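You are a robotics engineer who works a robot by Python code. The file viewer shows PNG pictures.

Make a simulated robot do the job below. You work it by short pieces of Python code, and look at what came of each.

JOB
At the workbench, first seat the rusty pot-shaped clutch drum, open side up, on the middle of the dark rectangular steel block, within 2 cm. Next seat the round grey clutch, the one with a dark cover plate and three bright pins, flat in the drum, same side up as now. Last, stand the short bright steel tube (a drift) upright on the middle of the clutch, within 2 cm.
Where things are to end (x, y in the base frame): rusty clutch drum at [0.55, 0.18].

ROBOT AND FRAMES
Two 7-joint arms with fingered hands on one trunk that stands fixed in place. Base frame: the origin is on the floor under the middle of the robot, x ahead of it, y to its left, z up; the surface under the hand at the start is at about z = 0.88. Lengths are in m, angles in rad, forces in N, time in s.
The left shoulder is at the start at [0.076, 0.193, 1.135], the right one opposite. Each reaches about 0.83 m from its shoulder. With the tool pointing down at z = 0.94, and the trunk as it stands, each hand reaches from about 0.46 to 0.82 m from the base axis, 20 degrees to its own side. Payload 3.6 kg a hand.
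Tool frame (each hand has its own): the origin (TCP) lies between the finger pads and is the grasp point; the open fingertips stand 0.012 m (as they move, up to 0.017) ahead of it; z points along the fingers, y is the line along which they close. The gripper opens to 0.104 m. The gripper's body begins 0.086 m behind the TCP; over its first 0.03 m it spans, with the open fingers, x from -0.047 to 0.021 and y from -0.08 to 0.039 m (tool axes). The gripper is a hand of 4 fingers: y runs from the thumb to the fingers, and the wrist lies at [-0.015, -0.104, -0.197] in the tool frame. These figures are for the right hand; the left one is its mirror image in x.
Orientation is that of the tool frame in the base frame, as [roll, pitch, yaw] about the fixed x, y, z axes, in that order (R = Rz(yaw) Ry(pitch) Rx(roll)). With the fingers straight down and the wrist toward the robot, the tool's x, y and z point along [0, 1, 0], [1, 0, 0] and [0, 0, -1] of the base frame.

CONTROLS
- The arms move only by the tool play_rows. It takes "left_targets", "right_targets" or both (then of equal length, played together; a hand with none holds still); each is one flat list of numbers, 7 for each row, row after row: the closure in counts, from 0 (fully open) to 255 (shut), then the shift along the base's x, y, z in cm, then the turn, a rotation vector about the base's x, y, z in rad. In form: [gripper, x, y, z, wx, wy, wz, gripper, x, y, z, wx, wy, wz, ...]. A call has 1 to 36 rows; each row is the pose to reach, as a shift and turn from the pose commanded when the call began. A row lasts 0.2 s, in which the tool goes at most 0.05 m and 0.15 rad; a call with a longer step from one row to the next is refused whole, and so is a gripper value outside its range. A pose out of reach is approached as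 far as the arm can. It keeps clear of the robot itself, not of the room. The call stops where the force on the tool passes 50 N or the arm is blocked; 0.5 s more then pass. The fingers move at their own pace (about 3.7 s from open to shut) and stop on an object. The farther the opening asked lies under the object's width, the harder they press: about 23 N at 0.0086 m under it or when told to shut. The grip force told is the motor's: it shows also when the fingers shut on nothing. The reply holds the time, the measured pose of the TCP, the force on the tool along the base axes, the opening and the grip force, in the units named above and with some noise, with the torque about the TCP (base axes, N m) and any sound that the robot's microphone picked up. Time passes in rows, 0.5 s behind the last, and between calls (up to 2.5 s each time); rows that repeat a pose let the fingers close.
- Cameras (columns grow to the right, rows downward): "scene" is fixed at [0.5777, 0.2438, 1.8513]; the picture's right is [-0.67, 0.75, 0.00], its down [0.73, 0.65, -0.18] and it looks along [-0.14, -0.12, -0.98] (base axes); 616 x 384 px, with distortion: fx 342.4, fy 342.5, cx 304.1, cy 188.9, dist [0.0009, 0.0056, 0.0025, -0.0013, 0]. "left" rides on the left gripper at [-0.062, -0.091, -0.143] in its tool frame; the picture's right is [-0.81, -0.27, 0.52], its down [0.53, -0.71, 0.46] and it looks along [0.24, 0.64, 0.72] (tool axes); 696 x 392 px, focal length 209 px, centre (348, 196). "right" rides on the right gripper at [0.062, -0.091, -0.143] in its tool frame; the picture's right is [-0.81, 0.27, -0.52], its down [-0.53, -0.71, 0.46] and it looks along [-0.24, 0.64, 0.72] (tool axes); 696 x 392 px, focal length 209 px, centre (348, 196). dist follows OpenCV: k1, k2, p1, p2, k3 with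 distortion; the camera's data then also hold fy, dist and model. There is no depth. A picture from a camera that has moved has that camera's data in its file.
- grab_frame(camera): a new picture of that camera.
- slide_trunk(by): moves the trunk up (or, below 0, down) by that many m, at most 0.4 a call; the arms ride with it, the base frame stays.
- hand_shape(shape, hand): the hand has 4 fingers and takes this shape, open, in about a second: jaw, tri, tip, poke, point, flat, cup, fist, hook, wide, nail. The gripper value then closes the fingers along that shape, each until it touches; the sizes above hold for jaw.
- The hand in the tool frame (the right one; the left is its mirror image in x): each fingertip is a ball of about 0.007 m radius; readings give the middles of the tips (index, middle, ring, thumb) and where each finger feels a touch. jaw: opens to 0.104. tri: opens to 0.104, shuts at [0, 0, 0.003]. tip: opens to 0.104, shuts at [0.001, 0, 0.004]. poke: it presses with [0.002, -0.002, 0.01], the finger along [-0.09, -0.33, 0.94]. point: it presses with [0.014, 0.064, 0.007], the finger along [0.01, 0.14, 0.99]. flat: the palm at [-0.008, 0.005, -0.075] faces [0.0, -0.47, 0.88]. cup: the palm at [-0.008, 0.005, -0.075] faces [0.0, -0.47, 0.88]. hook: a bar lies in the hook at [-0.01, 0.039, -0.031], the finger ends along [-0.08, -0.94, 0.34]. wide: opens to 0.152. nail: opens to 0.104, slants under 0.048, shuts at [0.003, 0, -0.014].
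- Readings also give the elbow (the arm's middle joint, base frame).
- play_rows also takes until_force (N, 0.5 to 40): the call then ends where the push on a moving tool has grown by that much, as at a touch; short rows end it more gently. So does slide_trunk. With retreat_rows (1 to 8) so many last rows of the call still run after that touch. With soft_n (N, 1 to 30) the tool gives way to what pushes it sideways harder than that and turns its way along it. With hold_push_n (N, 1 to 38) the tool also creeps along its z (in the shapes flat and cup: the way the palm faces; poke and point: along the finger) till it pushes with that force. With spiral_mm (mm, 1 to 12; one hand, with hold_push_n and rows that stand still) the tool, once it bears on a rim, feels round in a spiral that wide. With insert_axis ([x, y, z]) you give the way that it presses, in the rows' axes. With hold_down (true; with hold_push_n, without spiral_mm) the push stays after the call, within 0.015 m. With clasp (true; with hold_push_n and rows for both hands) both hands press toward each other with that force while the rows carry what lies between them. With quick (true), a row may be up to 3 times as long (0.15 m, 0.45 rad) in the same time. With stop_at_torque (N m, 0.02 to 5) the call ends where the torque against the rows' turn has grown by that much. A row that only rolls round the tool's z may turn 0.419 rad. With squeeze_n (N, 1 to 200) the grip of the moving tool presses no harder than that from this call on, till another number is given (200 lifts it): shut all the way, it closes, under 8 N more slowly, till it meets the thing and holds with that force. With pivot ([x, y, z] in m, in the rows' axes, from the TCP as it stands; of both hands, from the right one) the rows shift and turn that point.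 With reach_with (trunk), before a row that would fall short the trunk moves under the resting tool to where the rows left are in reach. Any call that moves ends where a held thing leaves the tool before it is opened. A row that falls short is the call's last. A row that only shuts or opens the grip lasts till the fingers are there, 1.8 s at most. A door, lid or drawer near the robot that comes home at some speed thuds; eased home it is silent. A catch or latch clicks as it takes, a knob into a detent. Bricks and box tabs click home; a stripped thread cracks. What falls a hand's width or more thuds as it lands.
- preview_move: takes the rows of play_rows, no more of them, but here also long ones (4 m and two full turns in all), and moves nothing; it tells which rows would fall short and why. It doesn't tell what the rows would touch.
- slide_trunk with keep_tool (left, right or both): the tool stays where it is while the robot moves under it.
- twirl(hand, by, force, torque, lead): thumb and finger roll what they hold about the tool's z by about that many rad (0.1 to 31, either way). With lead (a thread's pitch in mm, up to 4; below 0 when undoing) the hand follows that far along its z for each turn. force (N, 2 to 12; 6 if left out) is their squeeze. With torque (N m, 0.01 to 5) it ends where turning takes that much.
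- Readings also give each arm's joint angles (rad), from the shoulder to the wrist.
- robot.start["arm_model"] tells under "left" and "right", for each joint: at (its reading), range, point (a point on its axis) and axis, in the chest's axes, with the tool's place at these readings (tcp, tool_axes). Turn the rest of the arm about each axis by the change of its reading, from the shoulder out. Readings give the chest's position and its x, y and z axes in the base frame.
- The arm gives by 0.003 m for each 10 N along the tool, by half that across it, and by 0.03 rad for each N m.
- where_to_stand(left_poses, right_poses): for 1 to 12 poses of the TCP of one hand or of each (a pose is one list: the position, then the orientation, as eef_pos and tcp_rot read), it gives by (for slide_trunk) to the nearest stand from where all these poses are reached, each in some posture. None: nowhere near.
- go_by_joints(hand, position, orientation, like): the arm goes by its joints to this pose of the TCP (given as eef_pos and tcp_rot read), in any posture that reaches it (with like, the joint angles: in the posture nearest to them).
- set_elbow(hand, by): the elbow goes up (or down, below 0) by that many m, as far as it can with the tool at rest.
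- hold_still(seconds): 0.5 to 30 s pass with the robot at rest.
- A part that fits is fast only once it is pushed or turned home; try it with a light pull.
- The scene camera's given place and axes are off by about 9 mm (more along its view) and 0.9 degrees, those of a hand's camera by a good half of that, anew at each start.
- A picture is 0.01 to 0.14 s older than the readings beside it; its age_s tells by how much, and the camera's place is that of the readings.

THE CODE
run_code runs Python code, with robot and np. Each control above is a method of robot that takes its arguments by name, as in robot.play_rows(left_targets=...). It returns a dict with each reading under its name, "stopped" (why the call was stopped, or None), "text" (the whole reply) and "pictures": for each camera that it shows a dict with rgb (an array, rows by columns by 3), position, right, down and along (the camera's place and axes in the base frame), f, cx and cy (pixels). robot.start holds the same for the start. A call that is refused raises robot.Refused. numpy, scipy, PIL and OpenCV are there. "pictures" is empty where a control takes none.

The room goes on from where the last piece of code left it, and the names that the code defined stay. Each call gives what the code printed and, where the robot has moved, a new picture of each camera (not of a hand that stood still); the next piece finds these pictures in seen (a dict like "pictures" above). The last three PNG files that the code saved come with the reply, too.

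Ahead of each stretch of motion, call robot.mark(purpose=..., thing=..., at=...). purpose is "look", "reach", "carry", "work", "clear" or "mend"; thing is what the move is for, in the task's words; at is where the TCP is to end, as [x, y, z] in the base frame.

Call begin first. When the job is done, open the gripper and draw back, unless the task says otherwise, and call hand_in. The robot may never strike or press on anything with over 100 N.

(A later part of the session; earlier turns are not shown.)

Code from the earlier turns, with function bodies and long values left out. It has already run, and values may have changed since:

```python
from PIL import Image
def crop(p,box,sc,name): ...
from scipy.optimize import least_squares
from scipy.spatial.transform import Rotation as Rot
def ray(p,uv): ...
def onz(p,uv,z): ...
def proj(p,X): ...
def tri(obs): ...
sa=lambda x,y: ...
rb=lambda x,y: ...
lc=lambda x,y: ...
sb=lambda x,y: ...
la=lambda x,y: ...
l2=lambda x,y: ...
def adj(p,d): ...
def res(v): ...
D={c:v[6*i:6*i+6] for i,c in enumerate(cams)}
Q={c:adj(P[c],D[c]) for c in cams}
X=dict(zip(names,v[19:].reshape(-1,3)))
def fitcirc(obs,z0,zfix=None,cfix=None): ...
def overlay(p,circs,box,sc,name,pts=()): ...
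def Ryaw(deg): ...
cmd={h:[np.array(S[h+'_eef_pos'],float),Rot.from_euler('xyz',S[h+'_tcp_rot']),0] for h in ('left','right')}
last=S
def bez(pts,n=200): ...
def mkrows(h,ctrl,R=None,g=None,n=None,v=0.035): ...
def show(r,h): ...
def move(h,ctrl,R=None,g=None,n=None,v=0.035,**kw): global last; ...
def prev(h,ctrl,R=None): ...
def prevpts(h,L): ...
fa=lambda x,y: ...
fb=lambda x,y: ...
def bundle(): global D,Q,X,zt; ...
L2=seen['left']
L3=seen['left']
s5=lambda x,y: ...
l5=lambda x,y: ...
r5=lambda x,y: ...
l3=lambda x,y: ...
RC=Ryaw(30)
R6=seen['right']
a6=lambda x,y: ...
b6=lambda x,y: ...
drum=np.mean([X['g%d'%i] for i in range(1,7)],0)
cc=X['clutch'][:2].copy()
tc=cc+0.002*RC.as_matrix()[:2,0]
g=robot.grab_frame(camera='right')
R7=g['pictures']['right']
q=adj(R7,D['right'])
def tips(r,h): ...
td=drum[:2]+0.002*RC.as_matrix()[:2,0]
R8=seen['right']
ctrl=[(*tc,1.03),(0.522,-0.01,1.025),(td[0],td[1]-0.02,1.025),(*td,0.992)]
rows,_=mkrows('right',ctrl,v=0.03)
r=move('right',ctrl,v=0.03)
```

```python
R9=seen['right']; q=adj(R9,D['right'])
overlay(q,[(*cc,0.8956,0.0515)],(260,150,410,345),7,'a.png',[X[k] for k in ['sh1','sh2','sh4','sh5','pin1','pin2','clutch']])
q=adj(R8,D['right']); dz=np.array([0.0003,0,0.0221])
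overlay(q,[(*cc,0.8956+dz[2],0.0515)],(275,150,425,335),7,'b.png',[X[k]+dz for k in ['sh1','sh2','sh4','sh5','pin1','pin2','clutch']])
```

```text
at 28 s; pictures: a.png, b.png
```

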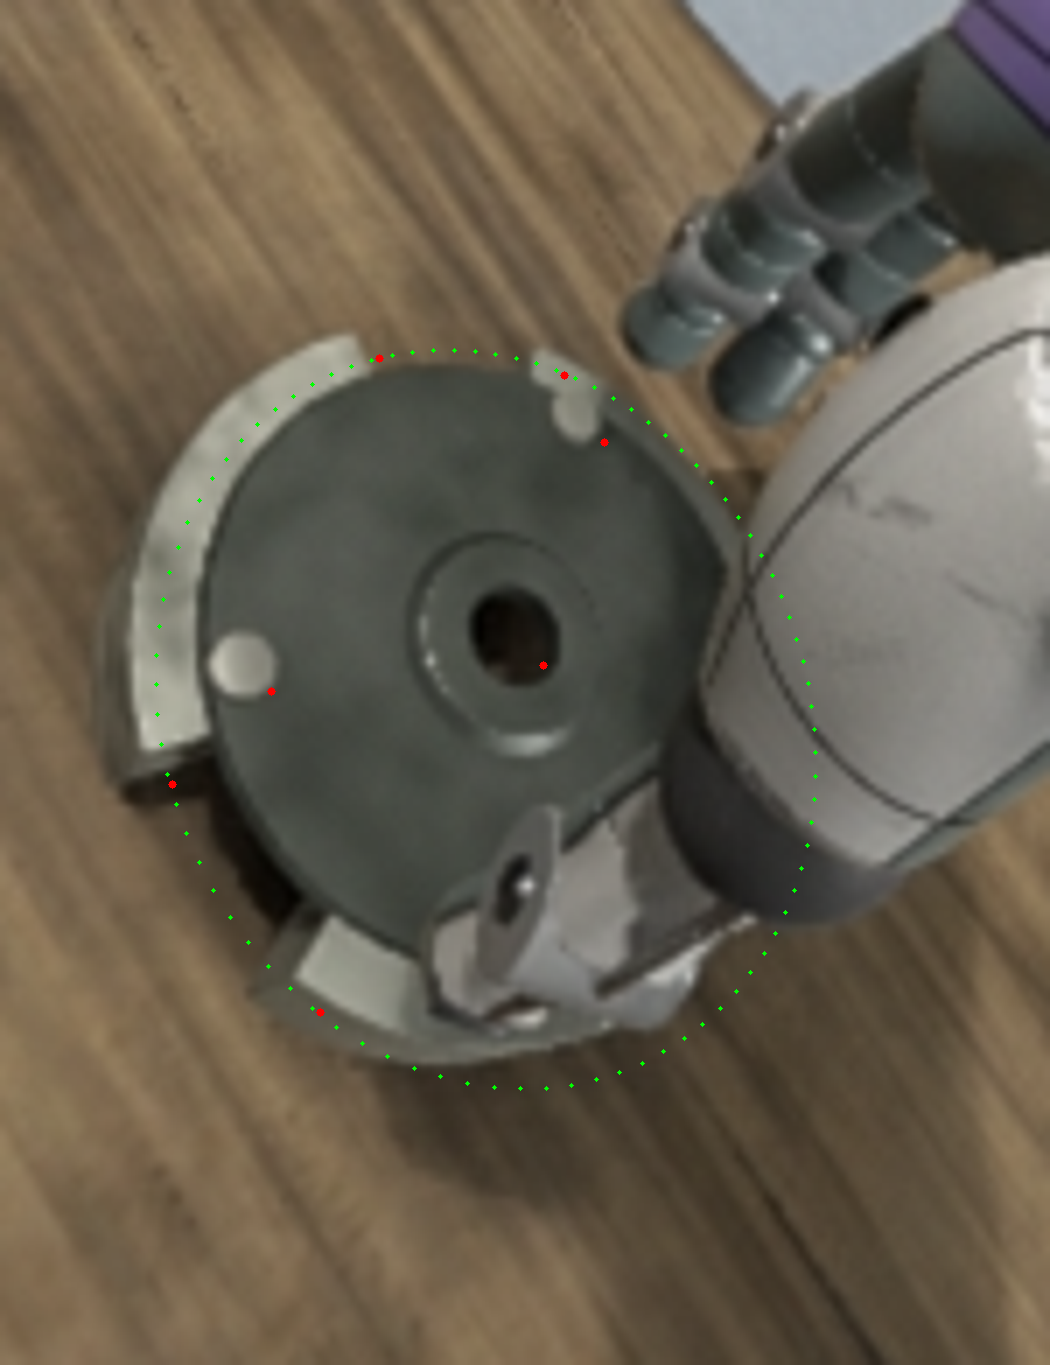

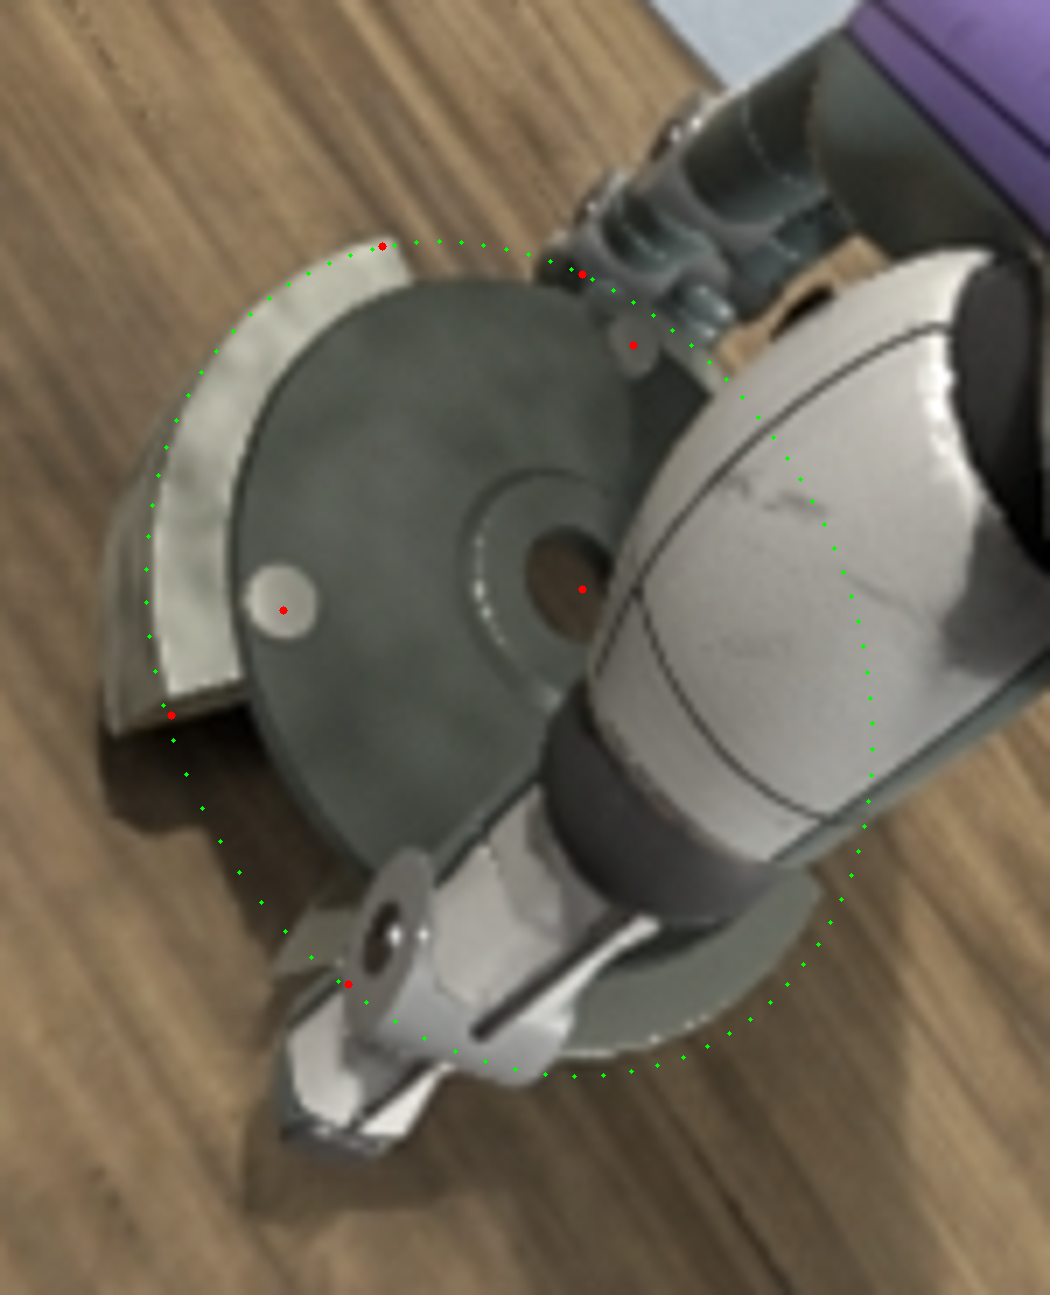

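```python
c0=X['clutch'].copy()
M={k:X[k]-c0 for k in ['sh1','sh2','sh3','sh4','sh5','pin1','pin2','clutch']}
zs=M['sh1'][2]
M['sh6']=np.array([0.0514*np.cos(np.radians(283)),0.0514*np.sin(np.radians(283)),zs]); M['sh4b']=M['sh4']-[0,0,0.0172]; M['sh5b']=M['sh5']-[0,0,0.0172]
def pnp(q,obs,c,flat=False):
    def r(v):
        Rm=Rot.from_rotvec(v[3:]); e=[(proj(q,v[:3]+Rm.apply(M[k]))[0]-uv) for k,uv in obs.items()]
        return np.r_[np.ravel(e),(v[3:5]*1e3 if flat else []),([(v[2]-c[2])*1e4] if flat else [])]
    s=least_squares(r,np.r_[c,0,0,0],x_scale=0.01); return s.x,np.abs(s.fun).max()
def toolpose(p,h):
    s=1 if h=='right' else -1
    Mt=np.array([[-0.8104,0.2753*s,-0.5172*s],[-0.5328*s,-0.7133,0.4551],[-0.2436*s,0.6444,0.7248]]).T
    Mb=np.stack([p['right'],p['down'],p['along']],1); Rm=Rot.from_matrix(Mb@np.linalg.inv(Mt))
    return p['position']-Rm.apply([0.0623*s,-0.0912,-0.1435]),Rm
a7=lambda x,y:(275+x/7,150+y/7)
for p,o in [(R7,dict(sh2=(397,243),sh4=(178,707),sh4b=(128,745),pin2=(292,609),pin1=(640,345),sh6=(843,893),clutch=(587,587),sh5b=(286,995))),(R8,dict(sh2=(392,235),sh4=(168,695),sh4b=(115,735),pin2=(281,601),pin1=(634,343),sh6=(820,888),clutch=(575,583),sh5b=(270,972)))]:
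    v,e=pnp(adj(p,D['right']),{k:a7(*a) for k,a in o.items()},c0); t,Rm=toolpose(p,'right')
    print(v.round(4),e,'tool',Rm.inv().apply(v[:3]-t).round(4),np.degrees(Rm.inv().apply(v[3:])).round(1))
v9,e=pnp(adj(R9,D['right']),{k:a6(*a) for k,a in dict(sh1=(539,346),sh2=(354,333),sh4=(142,752),sh5=(288,978),pin1=(577,414),pin2=(243,664),clutch=(515,636)).items()},c0,flat=True); print(v9.round(4),e)
# dark body under the cover
for a in [(287,590),(295,630),(330,675)]:
    x=onz(Q['L3'],l3(*a),zt)-c0; print('body r',np.hypot(*x[:2]).round(4))
a=np.hstack([np.array(Image.fromarray(p['rgb']).crop((270,140,430,340)).resize((640,800),Image.BICUBIC)) for p in (L2,L3)]); Image.fromarray(a).save('a.png')
```

```text
[ 0.5219 -0.0407  0.8996  0.0076 -0.0117 -0.0059] 0.43734090435617645 tool [-0.0031  0.0007 -0.0076] [-0.8  0.   0.3]
[ 0.5239 -0.0407  0.9203  0.0363 -0.0282 -0.0118] 0.44394865906380687 tool [-0.0023  0.0019 -0.0052] [-2.4  1.   0.7]
[ 0.5202 -0.0361  0.9014  0.     -0.      0.0077] 0.474843954511158
body r 0.0411
body r 0.0406
body r 0.039
at 28 s; pictures: a.png
```

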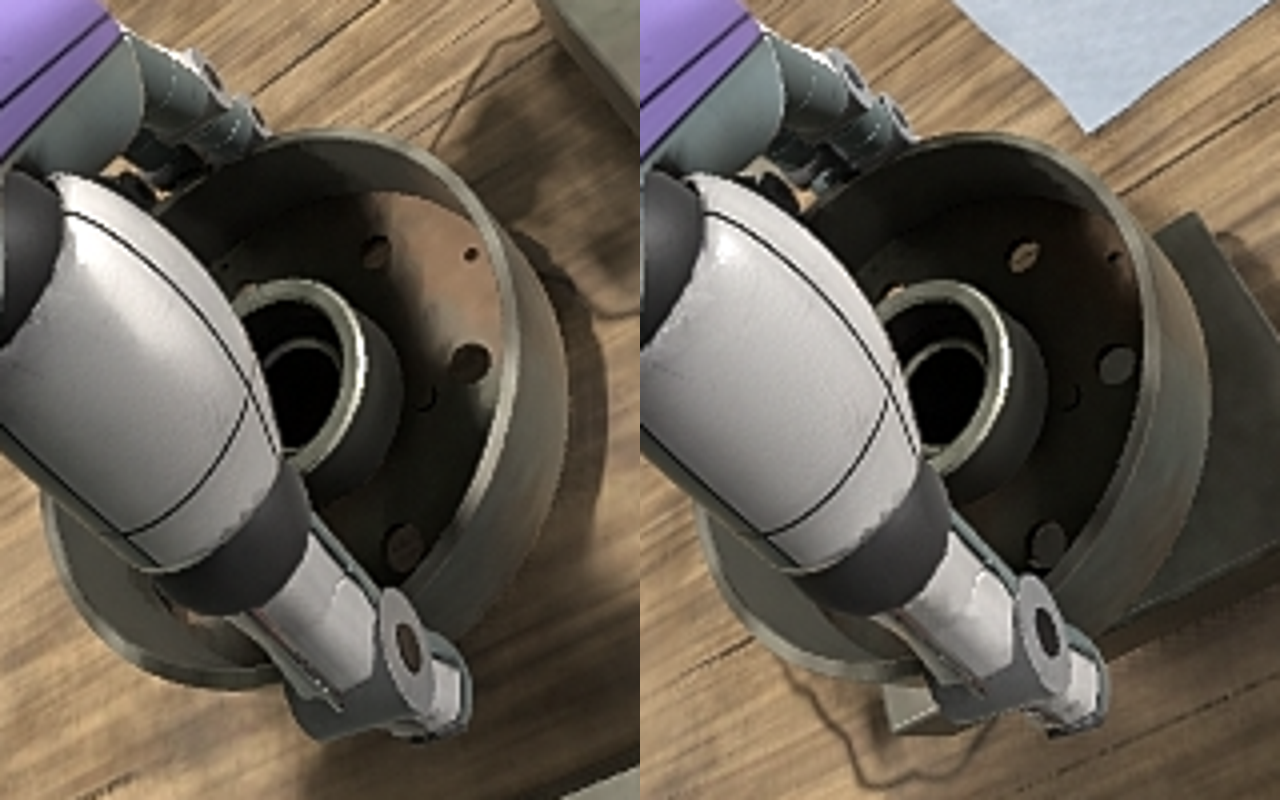

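```python
def onx(p,h,uv,x):
    q=adj(p,D[h]); o,d=ray(q,uv); t,Rm=toolpose(p,h); o=Rm.inv().apply(o-t); d=Rm.inv().apply(d); return o+d*(x-o[0])/d[0]
for x in (0.008,0.010,0.012):
    print(x,onx(R7,'right',a7(385,957),x).round(4),onx(R8,'right',a7(381,938),x).round(4),onx(R6,'right',a6(527,1077),x).round(4),onx(L2,'left',(270+612/6,140+970/6),-x).round(4))
RC2=RC*Rot.from_euler('x',-2.5,degrees=True)
print(RC2.apply([[0.0058,0.0563,0.0042],[-0.0109,0.0555,0.0037],[-0.0277,0.0512,0.0004],[0.0005,-0.0589,0.0025]]).round(4))
```

```text
0.008 [ 0.008  -0.0497 -0.0104] [ 0.008  -0.0475 -0.0079] [ 0.008  -0.062  -0.0261] [-0.008  -0.0593 -0.013 ]
0.01 [ 0.01   -0.0513 -0.0152] [ 0.01   -0.0491 -0.0128] [ 0.01   -0.0631 -0.0303] [-0.01   -0.0605 -0.0178]
0.012 [ 0.012  -0.0528 -0.02  ] [ 0.012  -0.0508 -0.0177] [ 0.012  -0.0643 -0.0346] [-0.012  -0.0617 -0.0226]
[[ 0.046   0.0332 -0.0017]
 [ 0.0536  0.0184 -0.0013]
 [ 0.0582  0.0016  0.0018]
 [-0.0511 -0.0289 -0.0051]]
at 28 s; pictures: none, as the robot has not moved
```

```python
def move2(h,ctrl,R=None,g=None,n=None,v=0.035,**kw):
    if g is not None: cmd[h][2]=g
    return move(h,ctrl,R,g,n,v,**kw)
cc=v9[:2].copy()
RC2=Ryaw(7.5)*Rot.from_euler('x',-1.0,degrees=True)
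tc=cc+Ryaw(7.5).apply([0.005,0.003,0])[:2]
print(tc)
robot.mark(purpose="mend",thing="round grey clutch",at=[float(tc[0]),float(tc[1]),0.888])
r=move2('right',[(*tc,0.925),(*tc,0.888)],R=RC2,g=56,n=10,until_force=8)
```

```text
[ 0.52249122 -0.03077951]
stopped: None
time: 31.1
right_eef_pos: [0.5221, -0.0315, 0.8867]
right_tcp_rot: [3.125, -0.002, 1.703]
right_contact_force: [-1.6, -0.2, 0.4]
right_moment: [-0.01, -0.01, -0.01]
right_finger_gap: 0.1165
right_gripper_force: 0.1
right_shape: wide
right_fingertips: [[0.0055, 0.0659, -0.001], [-0.0116, 0.0658, -0.0001], [-0.0261, 0.0672, -0.0048], [-0.0005, -0.0655, -0.0026]]
right_joint angles: [1.97, 0.588, -1.595, 2.018, -2.361, 1.372, -1.763]
right_elbow: [0.3491, -0.3429, 1.0983]
right joints allow a turn about the tool's z of: [5.236, -0.873]
at 31 s; pictures: scene, right
```

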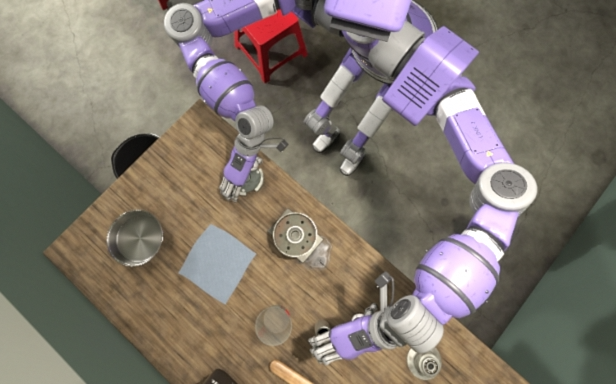

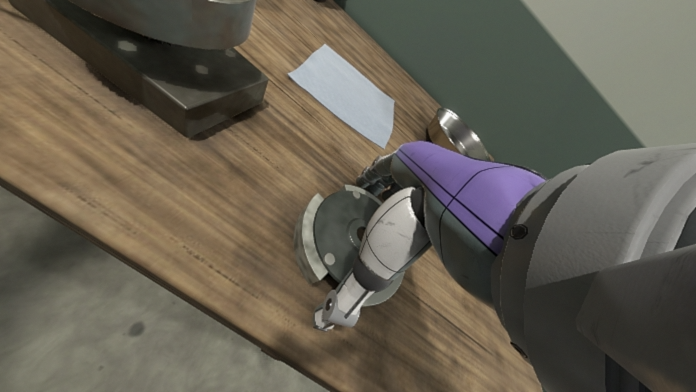

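```python
r=move2('right',[(*tc,0.8895)],g=140,n=9,squeeze_n=24)
print(tips(r,'right'))
```

```text
stopped: None
time: 34.1
right_eef_pos: [0.5224, -0.0305, 0.8908]
right_tcp_rot: [3.125, -0.002, 1.705]
right_contact_force: [-1.5, -0.1, 5.3]
right_moment: [-0.03, 0.14, 0.01]
right_finger_gap: 0.0863
right_gripper_force: 23.1
right_shape: wide
right_fingertips: [[0.0069, 0.0488, 0.0049], [-0.011, 0.0499, 0.0041], [-0.0284, 0.046, 0.0], [0.0005, -0.0488, 0.0027]]
right_touch: [[0.0045, 0.045, -0.0024], [-0.0095, 0.0451, 0.0051], [-0.0253, 0.0421, 0.0002], [0.0012, -0.0463, -0.005]]
right_joint angles: [1.977, 0.588, -1.59, 2.016, -2.349, 1.374, -1.77]
right_elbow: [0.3498, -0.3427, 1.0992]
right joints allow a turn about the tool's z of: [5.236, -0.873]
[[ 0.56991079 -0.01711447  0.88672417]
 [ 0.57338285 -0.03470972  0.88750651]
 [ 0.57178025 -0.05249208  0.89150643]
 [ 0.47402201 -0.03652015  0.88729169]]
at 34 s; pictures: scene, right
```

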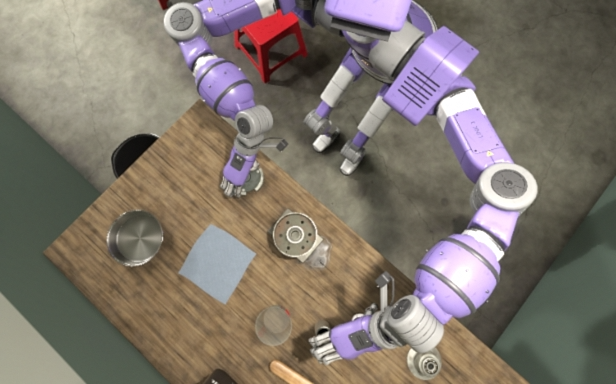

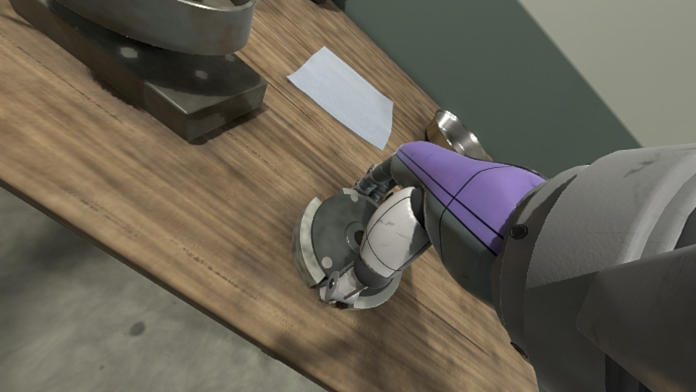

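```python
R10=seen['right']
r=move('right',[(*tc,0.912)],n=5)
R11=robot.grab_frame(camera='right')['pictures']['right']
crop(R10,(275,150,425,335),7,'a.png'); crop(R11,(275,150,425,335),7,'b.png')
```

```text
stopped: None
time: 35.6
right_eef_pos: [0.5237, -0.0301, 0.9113]
right_tcp_rot: [3.125, -0.002, 1.703]
right_contact_force: [0.4, 0.5, -5.9]
right_moment: [0.06, -0.02, 0.04]
right_finger_gap: 0.083
right_gripper_force: 23.5
right_shape: wide
right_fingertips: [[0.0063, 0.0499, 0.0042], [-0.011, 0.0499, 0.0041], [-0.0272, 0.0459, 0.0003], [0.001, -0.047, 0.0024]]
right_touch: [[0.0045, 0.0449, -0.0007], [-0.0099, 0.0458, 0.0044], [-0.0247, 0.0434, 0.0004], [0.0006, -0.0443, -0.0097]]
right_joint angles: [2.011, 0.588, -1.564, 2.023, -2.304, 1.4, -1.782]
right_elbow: [0.3515, -0.3426, 1.1105]
right joints allow a turn about the tool's z of: [5.411, -0.873]
at 36 s; pictures: scene, right, a.png, b.png
```

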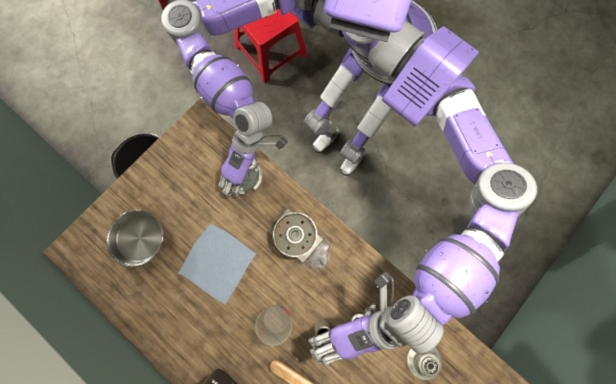

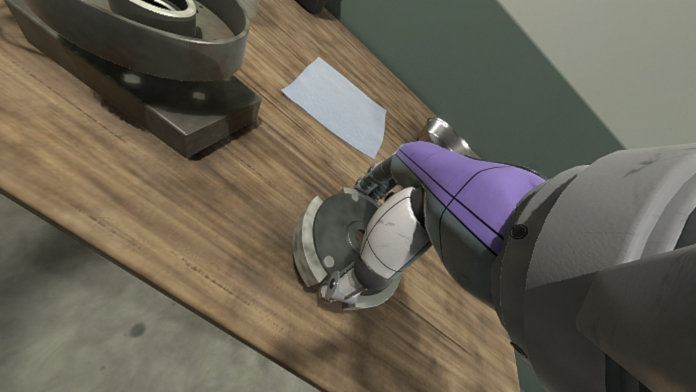

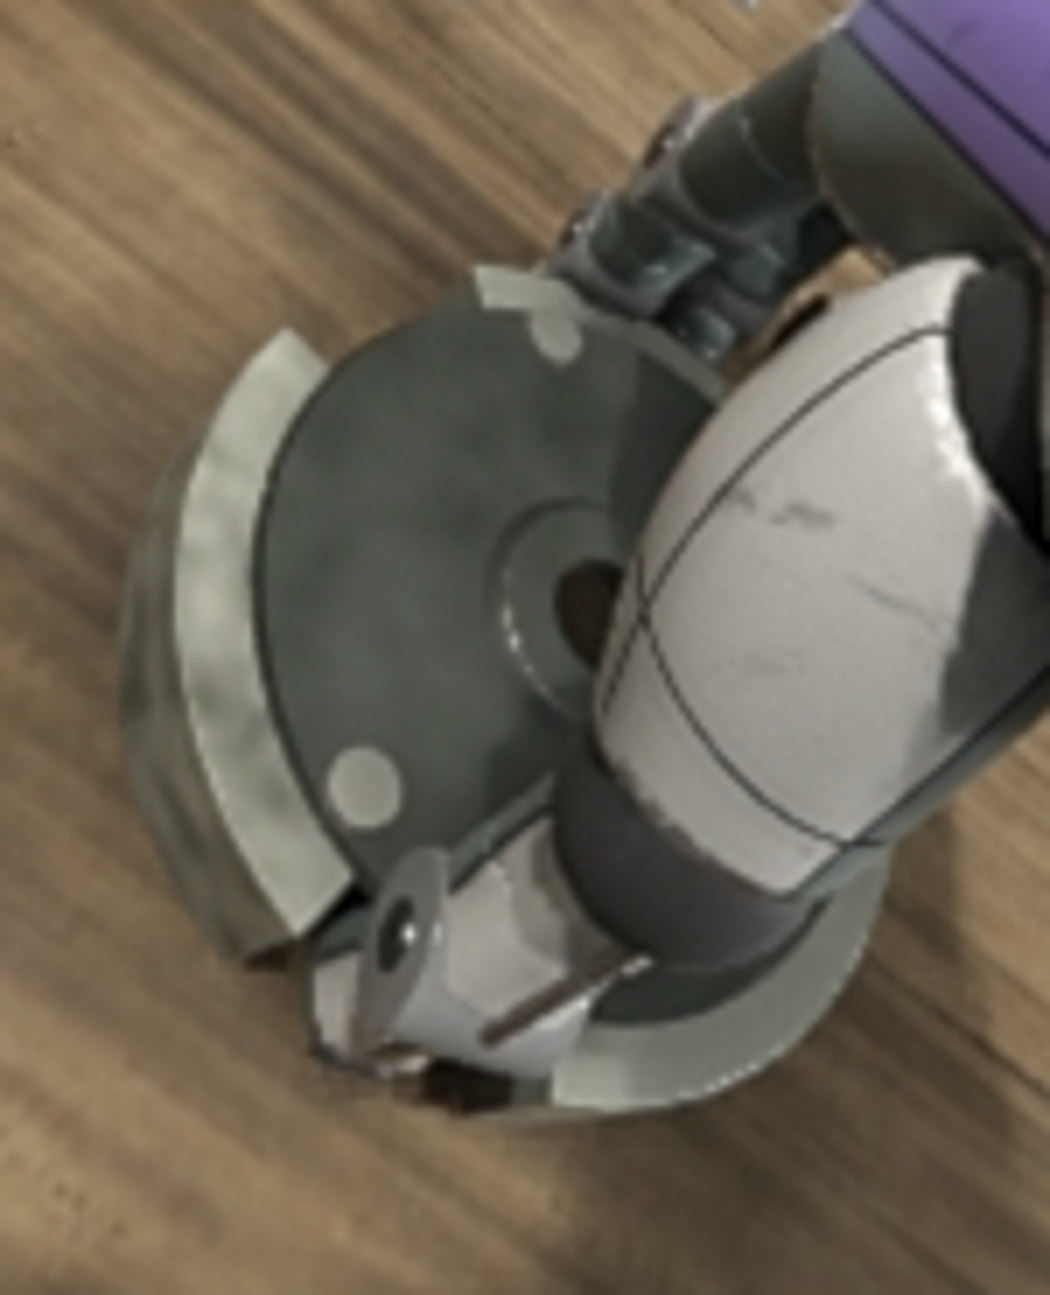

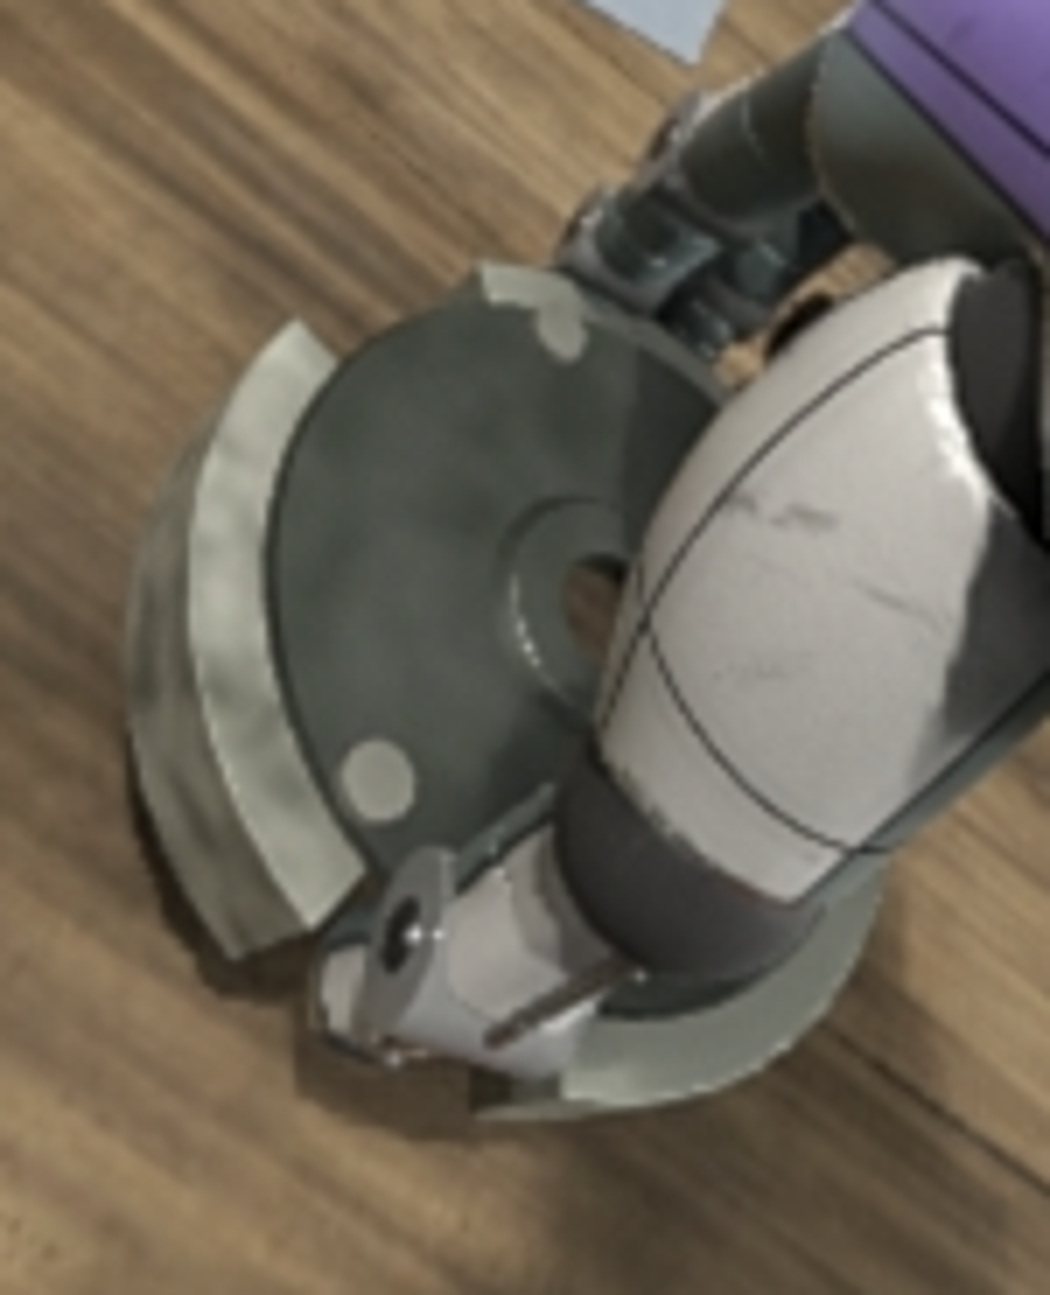

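```python
for p,o in [(R10,dict(sh1=(473,266),sh2=(286,326),sh4=(295,939),sh4b=(232,965),pin2=(364,788),pin1=(554,334),sh5=(552,1101))),(R11,dict(sh1=(479,263),sh2=(297,318),sh4=(309,930),sh4b=(236,958),pin2=(377,780),pin1=(561,332),sh5=(561,1095),sh5b=(473,1111)))]:
    v,e=pnp(adj(p,D['right']),{k:a7(*a) for k,a in o.items()},c0); t,Rm=toolpose(p,'right')
    print(v.round(4),e,'tool',Rm.inv().apply(v[:3]-t).round(4),np.degrees(Rm.inv().apply(v[3:])).round(1),t)
RD=Ryaw(25)*Rot.from_euler('x',-1.0,degrees=True)
prevpts('right',[((*tc,1.0),RC2),((0.55,0.186,1.0),RD),((0.55,0.186,0.965),RD)])
```

```text
[ 0.5206 -0.0363  0.9005  0.0021 -0.0041  0.0238] 0.42295501937690005 tool [-0.0055 -0.0028 -0.0097] [-0.2  0.1 -1.4] [ 0.52275678 -0.03045605  0.89086853]
[ 0.5236 -0.0374  0.9197  0.0244  0.0153  0.0171] 0.4518486485680455 tool [-0.006  -0.0021 -0.0102] [ 0.7  1.5 -1. ] [ 0.52505618 -0.03112791  0.90959835]
every row is in reach
right fingertips at the last pose, as now bent (base frame): [[0.593, 0.212, 0.961], [0.6, 0.197, 0.961], [0.604, 0.181, 0.965], [0.508, 0.166, 0.961]]
at 36 s; pictures: scene
```

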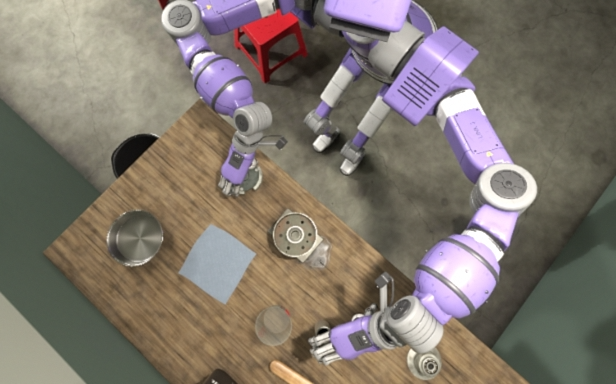

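```python
td=drum[:2]+Ryaw(25).apply([0.006,0.002,0])[:2]
robot.mark(purpose="carry",thing="round grey clutch",at=[float(td[0]),float(td[1]),0.971])
ctrl=[(*tc,1.02),(0.524,-0.01,1.02),(td[0],td[1]-0.02,1.015),(*td,0.986)]
r=move('right',ctrl,R=RD,v=0.028)
R12=robot.grab_frame(camera='right')['pictures']['right']; L12=robot.grab_frame(camera='left')['pictures']['left']
crop(R12,(265,150,425,335),7,'a.png'); crop(L12,(496,20,696,260),5,'b.png')
```

```text
stopped: None
time: 39.2
right_eef_pos: [0.5505, 0.19, 0.9844]
right_tcp_rot: [3.126, 0.0, 2.007]
right_contact_force: [-0.1, -0.5, -5.4]
right_moment: [0.05, -0.01, 0.05]
right_finger_gap: 0.0843
right_gripper_force: 23.0
right_shape: wide
right_fingertips: [[0.0053, 0.0499, 0.0051], [-0.011, 0.0499, 0.0041], [-0.0272, 0.0459, 0.0003], [0.0, -0.0486, 0.0026]]
right_touch: [[0.0035, 0.0451, -0.0022], [-0.0101, 0.0438, 0.0038], [-0.0247, 0.0421, 0.0], [-0.0009, -0.0435, -0.0103]]
right_joint angles: [2.154, -0.045, -1.485, 1.367, -2.096, 1.299, -2.108]
right_elbow: [0.3859, -0.1507, 1.1545]
right joints allow a turn about the tool's z of: [0.873, -0.524]
at 39 s; pictures: scene, right, a.png, b.png
```

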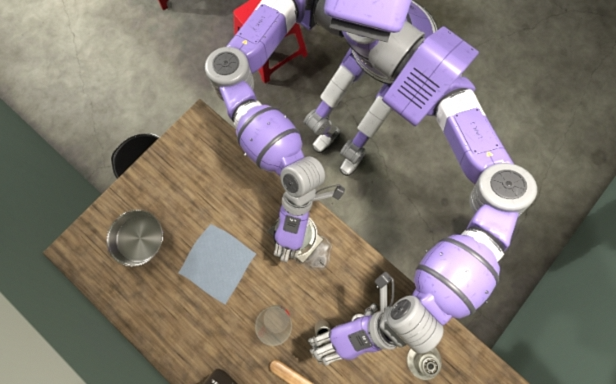

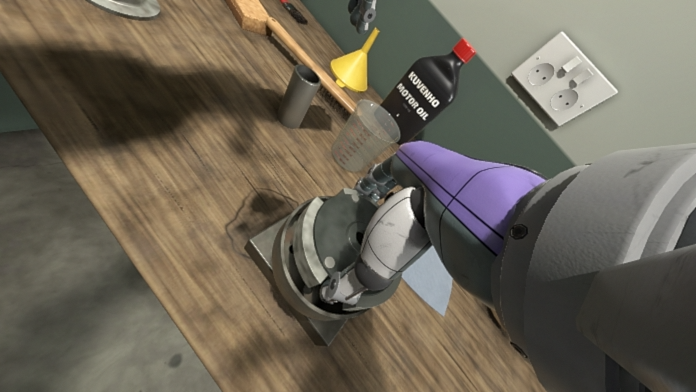

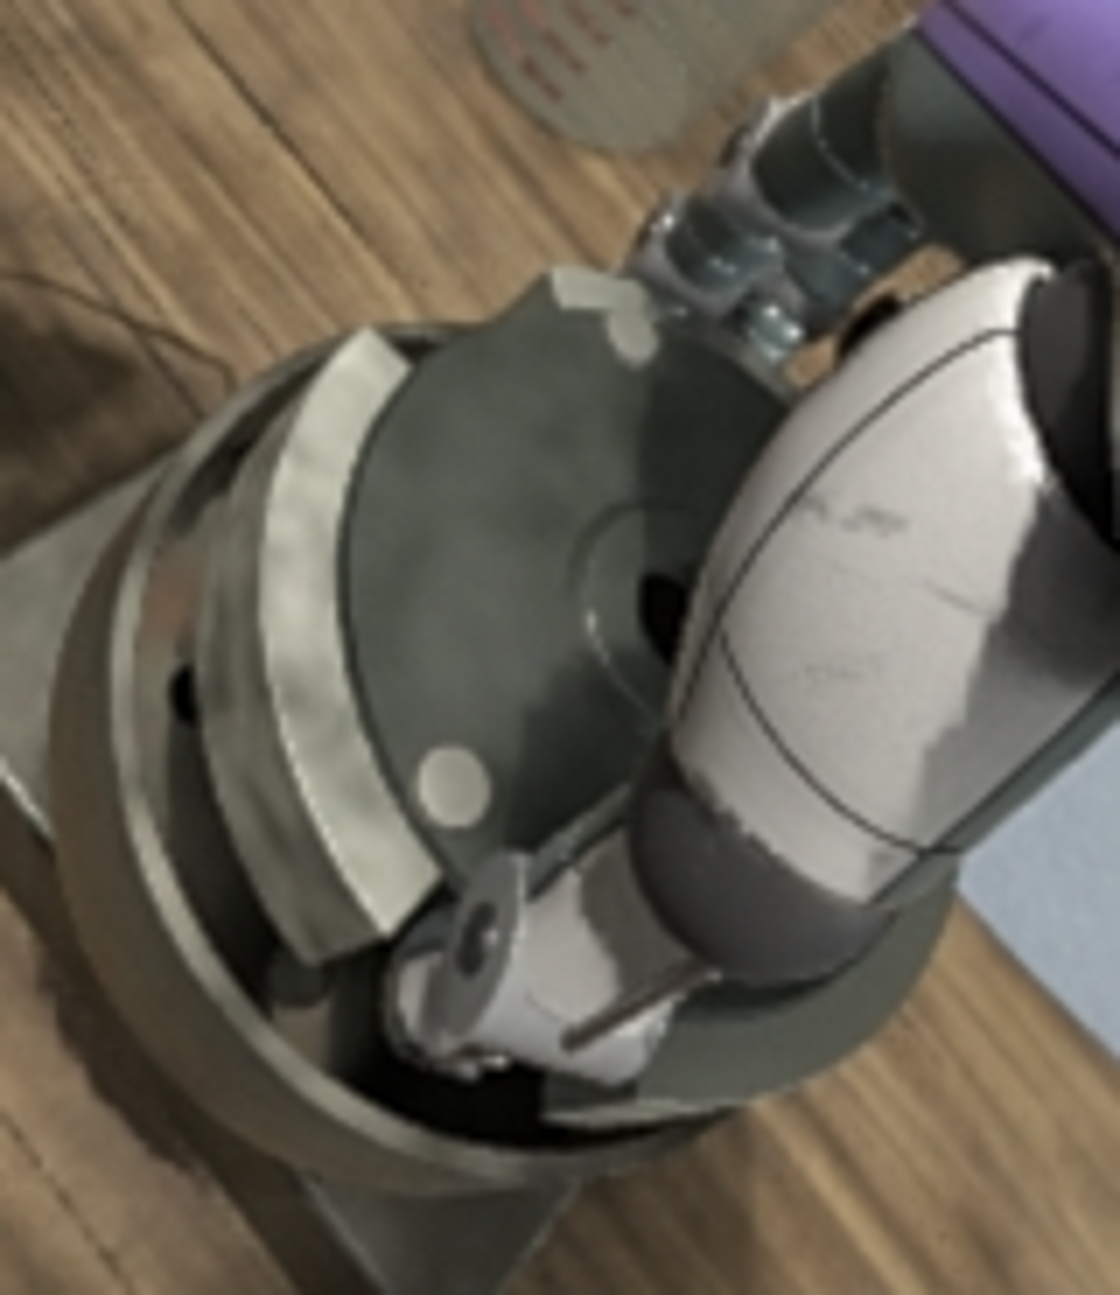

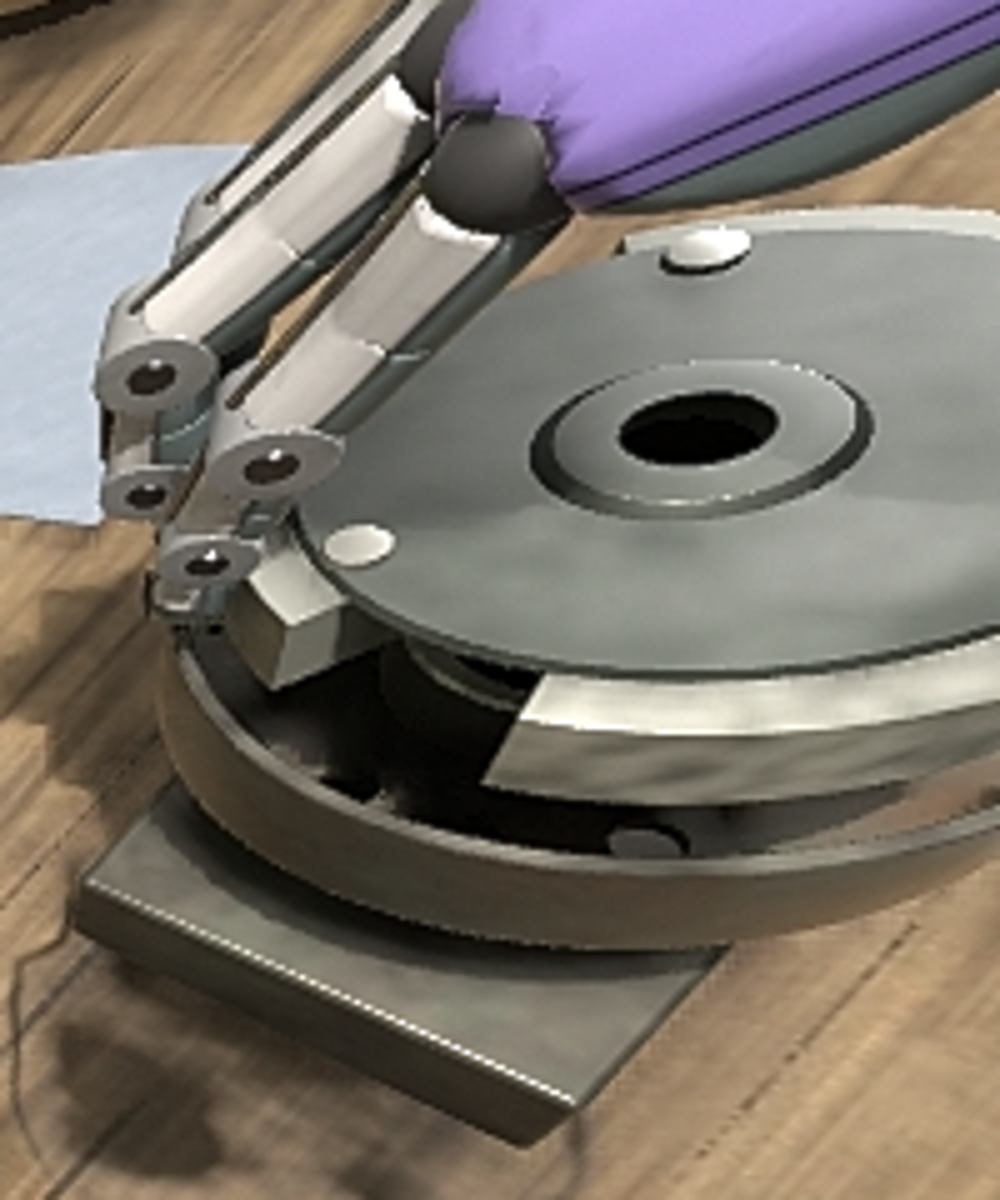

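```python
a12=lambda x,y:(265+x/7,150+y/7); b12=lambda x,y:(496+x/5,20+y/5)
for k in ('sh1','sh2'): M[k+'b']=M[k]-[0,0,0.0172]
M['pin3']=Rot.from_euler('z',-120,degrees=True).apply(M['pin1'])
def joint(views):
    def r(v):
        Rm=Rot.from_rotvec(v[3:6]); e=[]
        for i,(p,h,o,rim,fx) in enumerate(views):
            E=v[6+6*i:12+6*i]; q=adj(p,D[h]+E)
            e+=list(E[:3]/0.001)+list(E[3:]/0.003)
            for k,uv in o.items(): e+=list((proj(q,v[:3]+Rm.apply(M[k]))[0]-uv)/0.5)
            for k,uv in fx.items(): e+=list((proj(q,X[k])[0]-uv)/0.7)
            for uv,rad in rim: e.append((np.linalg.norm(onz(q,uv,0.9613)[:2]-drum[:2])-rad)/0.0005)
        return np.array(e)
    s=least_squares(r,np.r_[0.55,0.18,0.99,np.zeros(3+6*len(views))],x_scale=0.01)
    print(s.x[:3].round(4),'off',(s.x[:2]-drum[:2]).round(4),'rot',np.degrees(s.x[3:6]).round(1),'up',Rot.from_rotvec(s.x[3:6]).apply([0,0,1]).round(3),s.x[6:].round(4),np.abs(s.fun).max())
    return s.x
VR=(R12,'right',{k:a12(*a) for k,a in dict(sh1=(548,267),sh2=(365,326),sh4=(383,935),sh4b=(311,965),pin2=(452,786),pin1=(630,336),sh5b=(545,1116)).items()},[(a12(*a),0.0557) for a in [(265,358),(180,465),(125,620),(135,800),(200,955),(310,1085),(450,1158)]],dict(B=(245.5,246),A=(328.5,345.5)))
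VL=(L12,'left',{k:b12(*a) for k,a in dict(sh1=(287,624),sh1b=(272,690),sh2=(519,720),sh2b=(480,785),pin1=(360,544),pin3=(706,246),clutch=(697,428)).items()},[(b12(*a),0.0557) for a in [(190,680),(260,755),(400,825),(600,865),(800,862),(970,828)]],dict(B=b12(573,1104),C=b12(77,884),Bb=b12(519,1149),cl2=b12(96,527)))
vj=joint([VR,VL]); joint([VR]); joint([VL]); print(cmd['right'][0],tips(last,'right'))
```

```text
[0.551  0.1805 0.995 ] off [ 0.0007 -0.0013] rot [ 0.9  1.4 18.4] up [ 0.027 -0.012  1.   ] [-0.0002  0.0007  0.0003 -0.0002  0.0061  0.0043 -0.0001 -0.0003  0.001
 -0.0022  0.0003 -0.0002] 7.916438179634773
[0.5517 0.1799 0.9942] off [ 0.0015 -0.002 ] rot [ 1.4  1.1 18.1] up [ 0.022 -0.021  1.   ] [ 0.0001  0.0007  0.0005 -0.0008  0.0065  0.0074] 7.583682010901011
[0.5504 0.1822 0.9969] off [0.0002 0.0004] rot [ 0.9  1.1 18.8] up [ 0.021 -0.013  1.   ] [-0.0001  0.0003  0.0006 -0.0015 -0.0003 -0.0014] 1.416904129957743
[0.54950403 0.18810888 0.986     ] [[0.59355479 0.21591759 0.98007866]
 [0.60042743 0.2011373  0.98107854]
 [0.60359325 0.1847394  0.98481571]
 [0.5064929  0.16948604 0.98104254]]
at 39 s; pictures: none, as the robot has not moved
```

```python
VR=VR[:4]+({},)
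vj=joint([VR,VL]); joint([VR])
q=adj(R12,D['right']+vj[6:12])
overlay(q,[(*drum[:2],0.9613,0.0542),(*drum[:2],0.9613,0.0572),(*vj[:2],0.9613,0.0514)],(235,170,425,355),7,'a.png',[X['A'],X['B']])
```

```text
[0.5509 0.18   0.9942] off [ 0.0007 -0.0018] rot [ 0.6  1.4 18.6] up [ 0.025 -0.006  1.   ] [ 0.0001  0.0011  0.0007 -0.0022  0.0011 -0.0025  0.0005 -0.0001  0.0012
 -0.0022 -0.0002 -0.0008] 3.5622934831244653
[0.5516 0.1796 0.9929] off [ 0.0014 -0.0022] rot [ 1.2  1.4 18.5] up [ 0.027 -0.016  0.999] [ 0.0002  0.0013  0.0013 -0.0024  0.0009 -0.0009] 3.149006139122543
at 39 s; pictures: a.png
```

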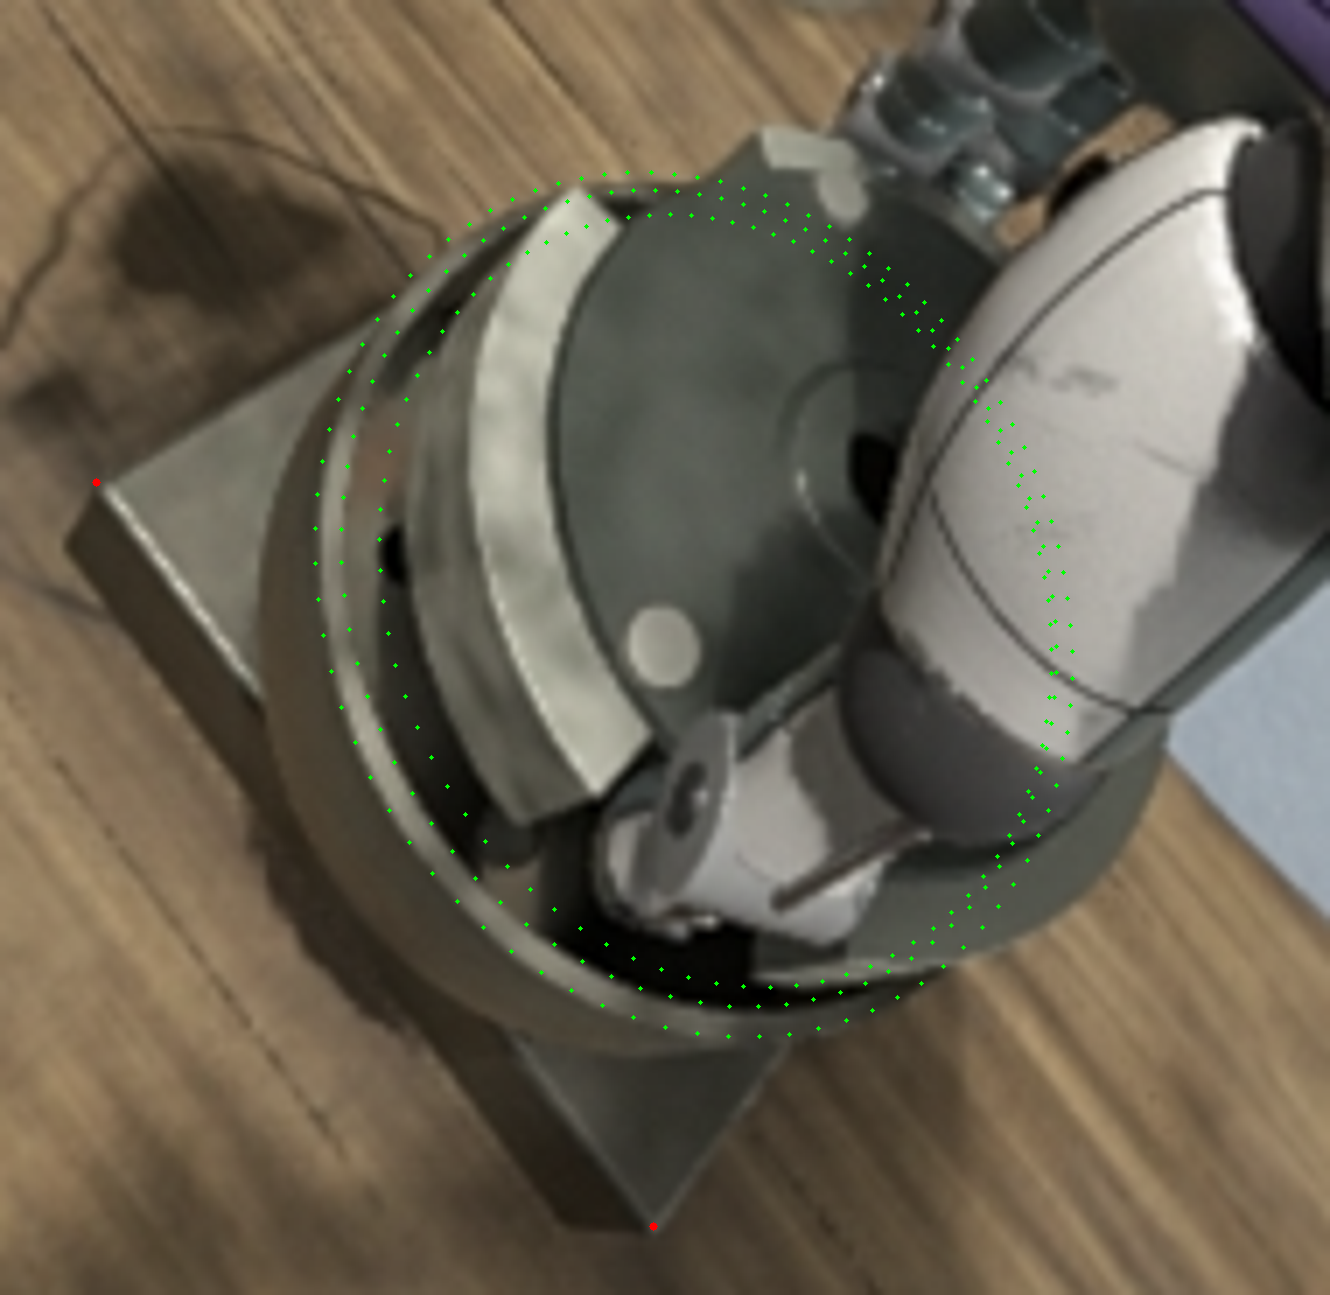

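```python
r=move('right',[(0.5503,0.1900,0.9735)],n=5,until_force=3.5)
R13=robot.grab_frame(camera='right')['pictures']['right']; L13=robot.grab_frame(camera='left')['pictures']['left']
crop(R13,(265,150,425,335),7,'a.png'); crop(L13,(496,20,696,260),5,'b.png')
```

```text
stopped: stopped in row 5 (right hand): the force on the tool changed by as much as was asked; the commanded pose now lies on the row's line, as far along as the tool got
time: 40.9
right_eef_pos: [0.551, 0.19, 0.9762]
right_tcp_rot: [3.123, 0.001, 2.009]
right_contact_force: [-0.9, -0.7, -4.4]
right_moment: [0.04, -0.14, 0.0]
right_finger_gap: 0.0843
right_gripper_force: 23.1
right_shape: wide
right_fingertips: [[0.0053, 0.0499, 0.0051], [-0.011, 0.0499, 0.0041], [-0.0278, 0.0475, 0.0002], [0.0, -0.0486, 0.0026]]
right_touch: [[0.0038, 0.0445, -0.0022], [-0.0108, 0.0459, 0.005], [-0.0249, 0.0429, 0.0006], [-0.0014, -0.0444, -0.01]]
right_joint angles: [2.14, -0.049, -1.499, 1.363, -2.114, 1.283, -2.1]
right_elbow: [0.3853, -0.1482, 1.1481]
right joints allow a turn about the tool's z of: [0.873, -0.524]
stopped in row 5 (right hand): the force on the tool changed by as much as was asked; the commanded pose now lies on the row's line, as far along as the tool got
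at 41 s; pictures: scene, right, a.png, b.png
```

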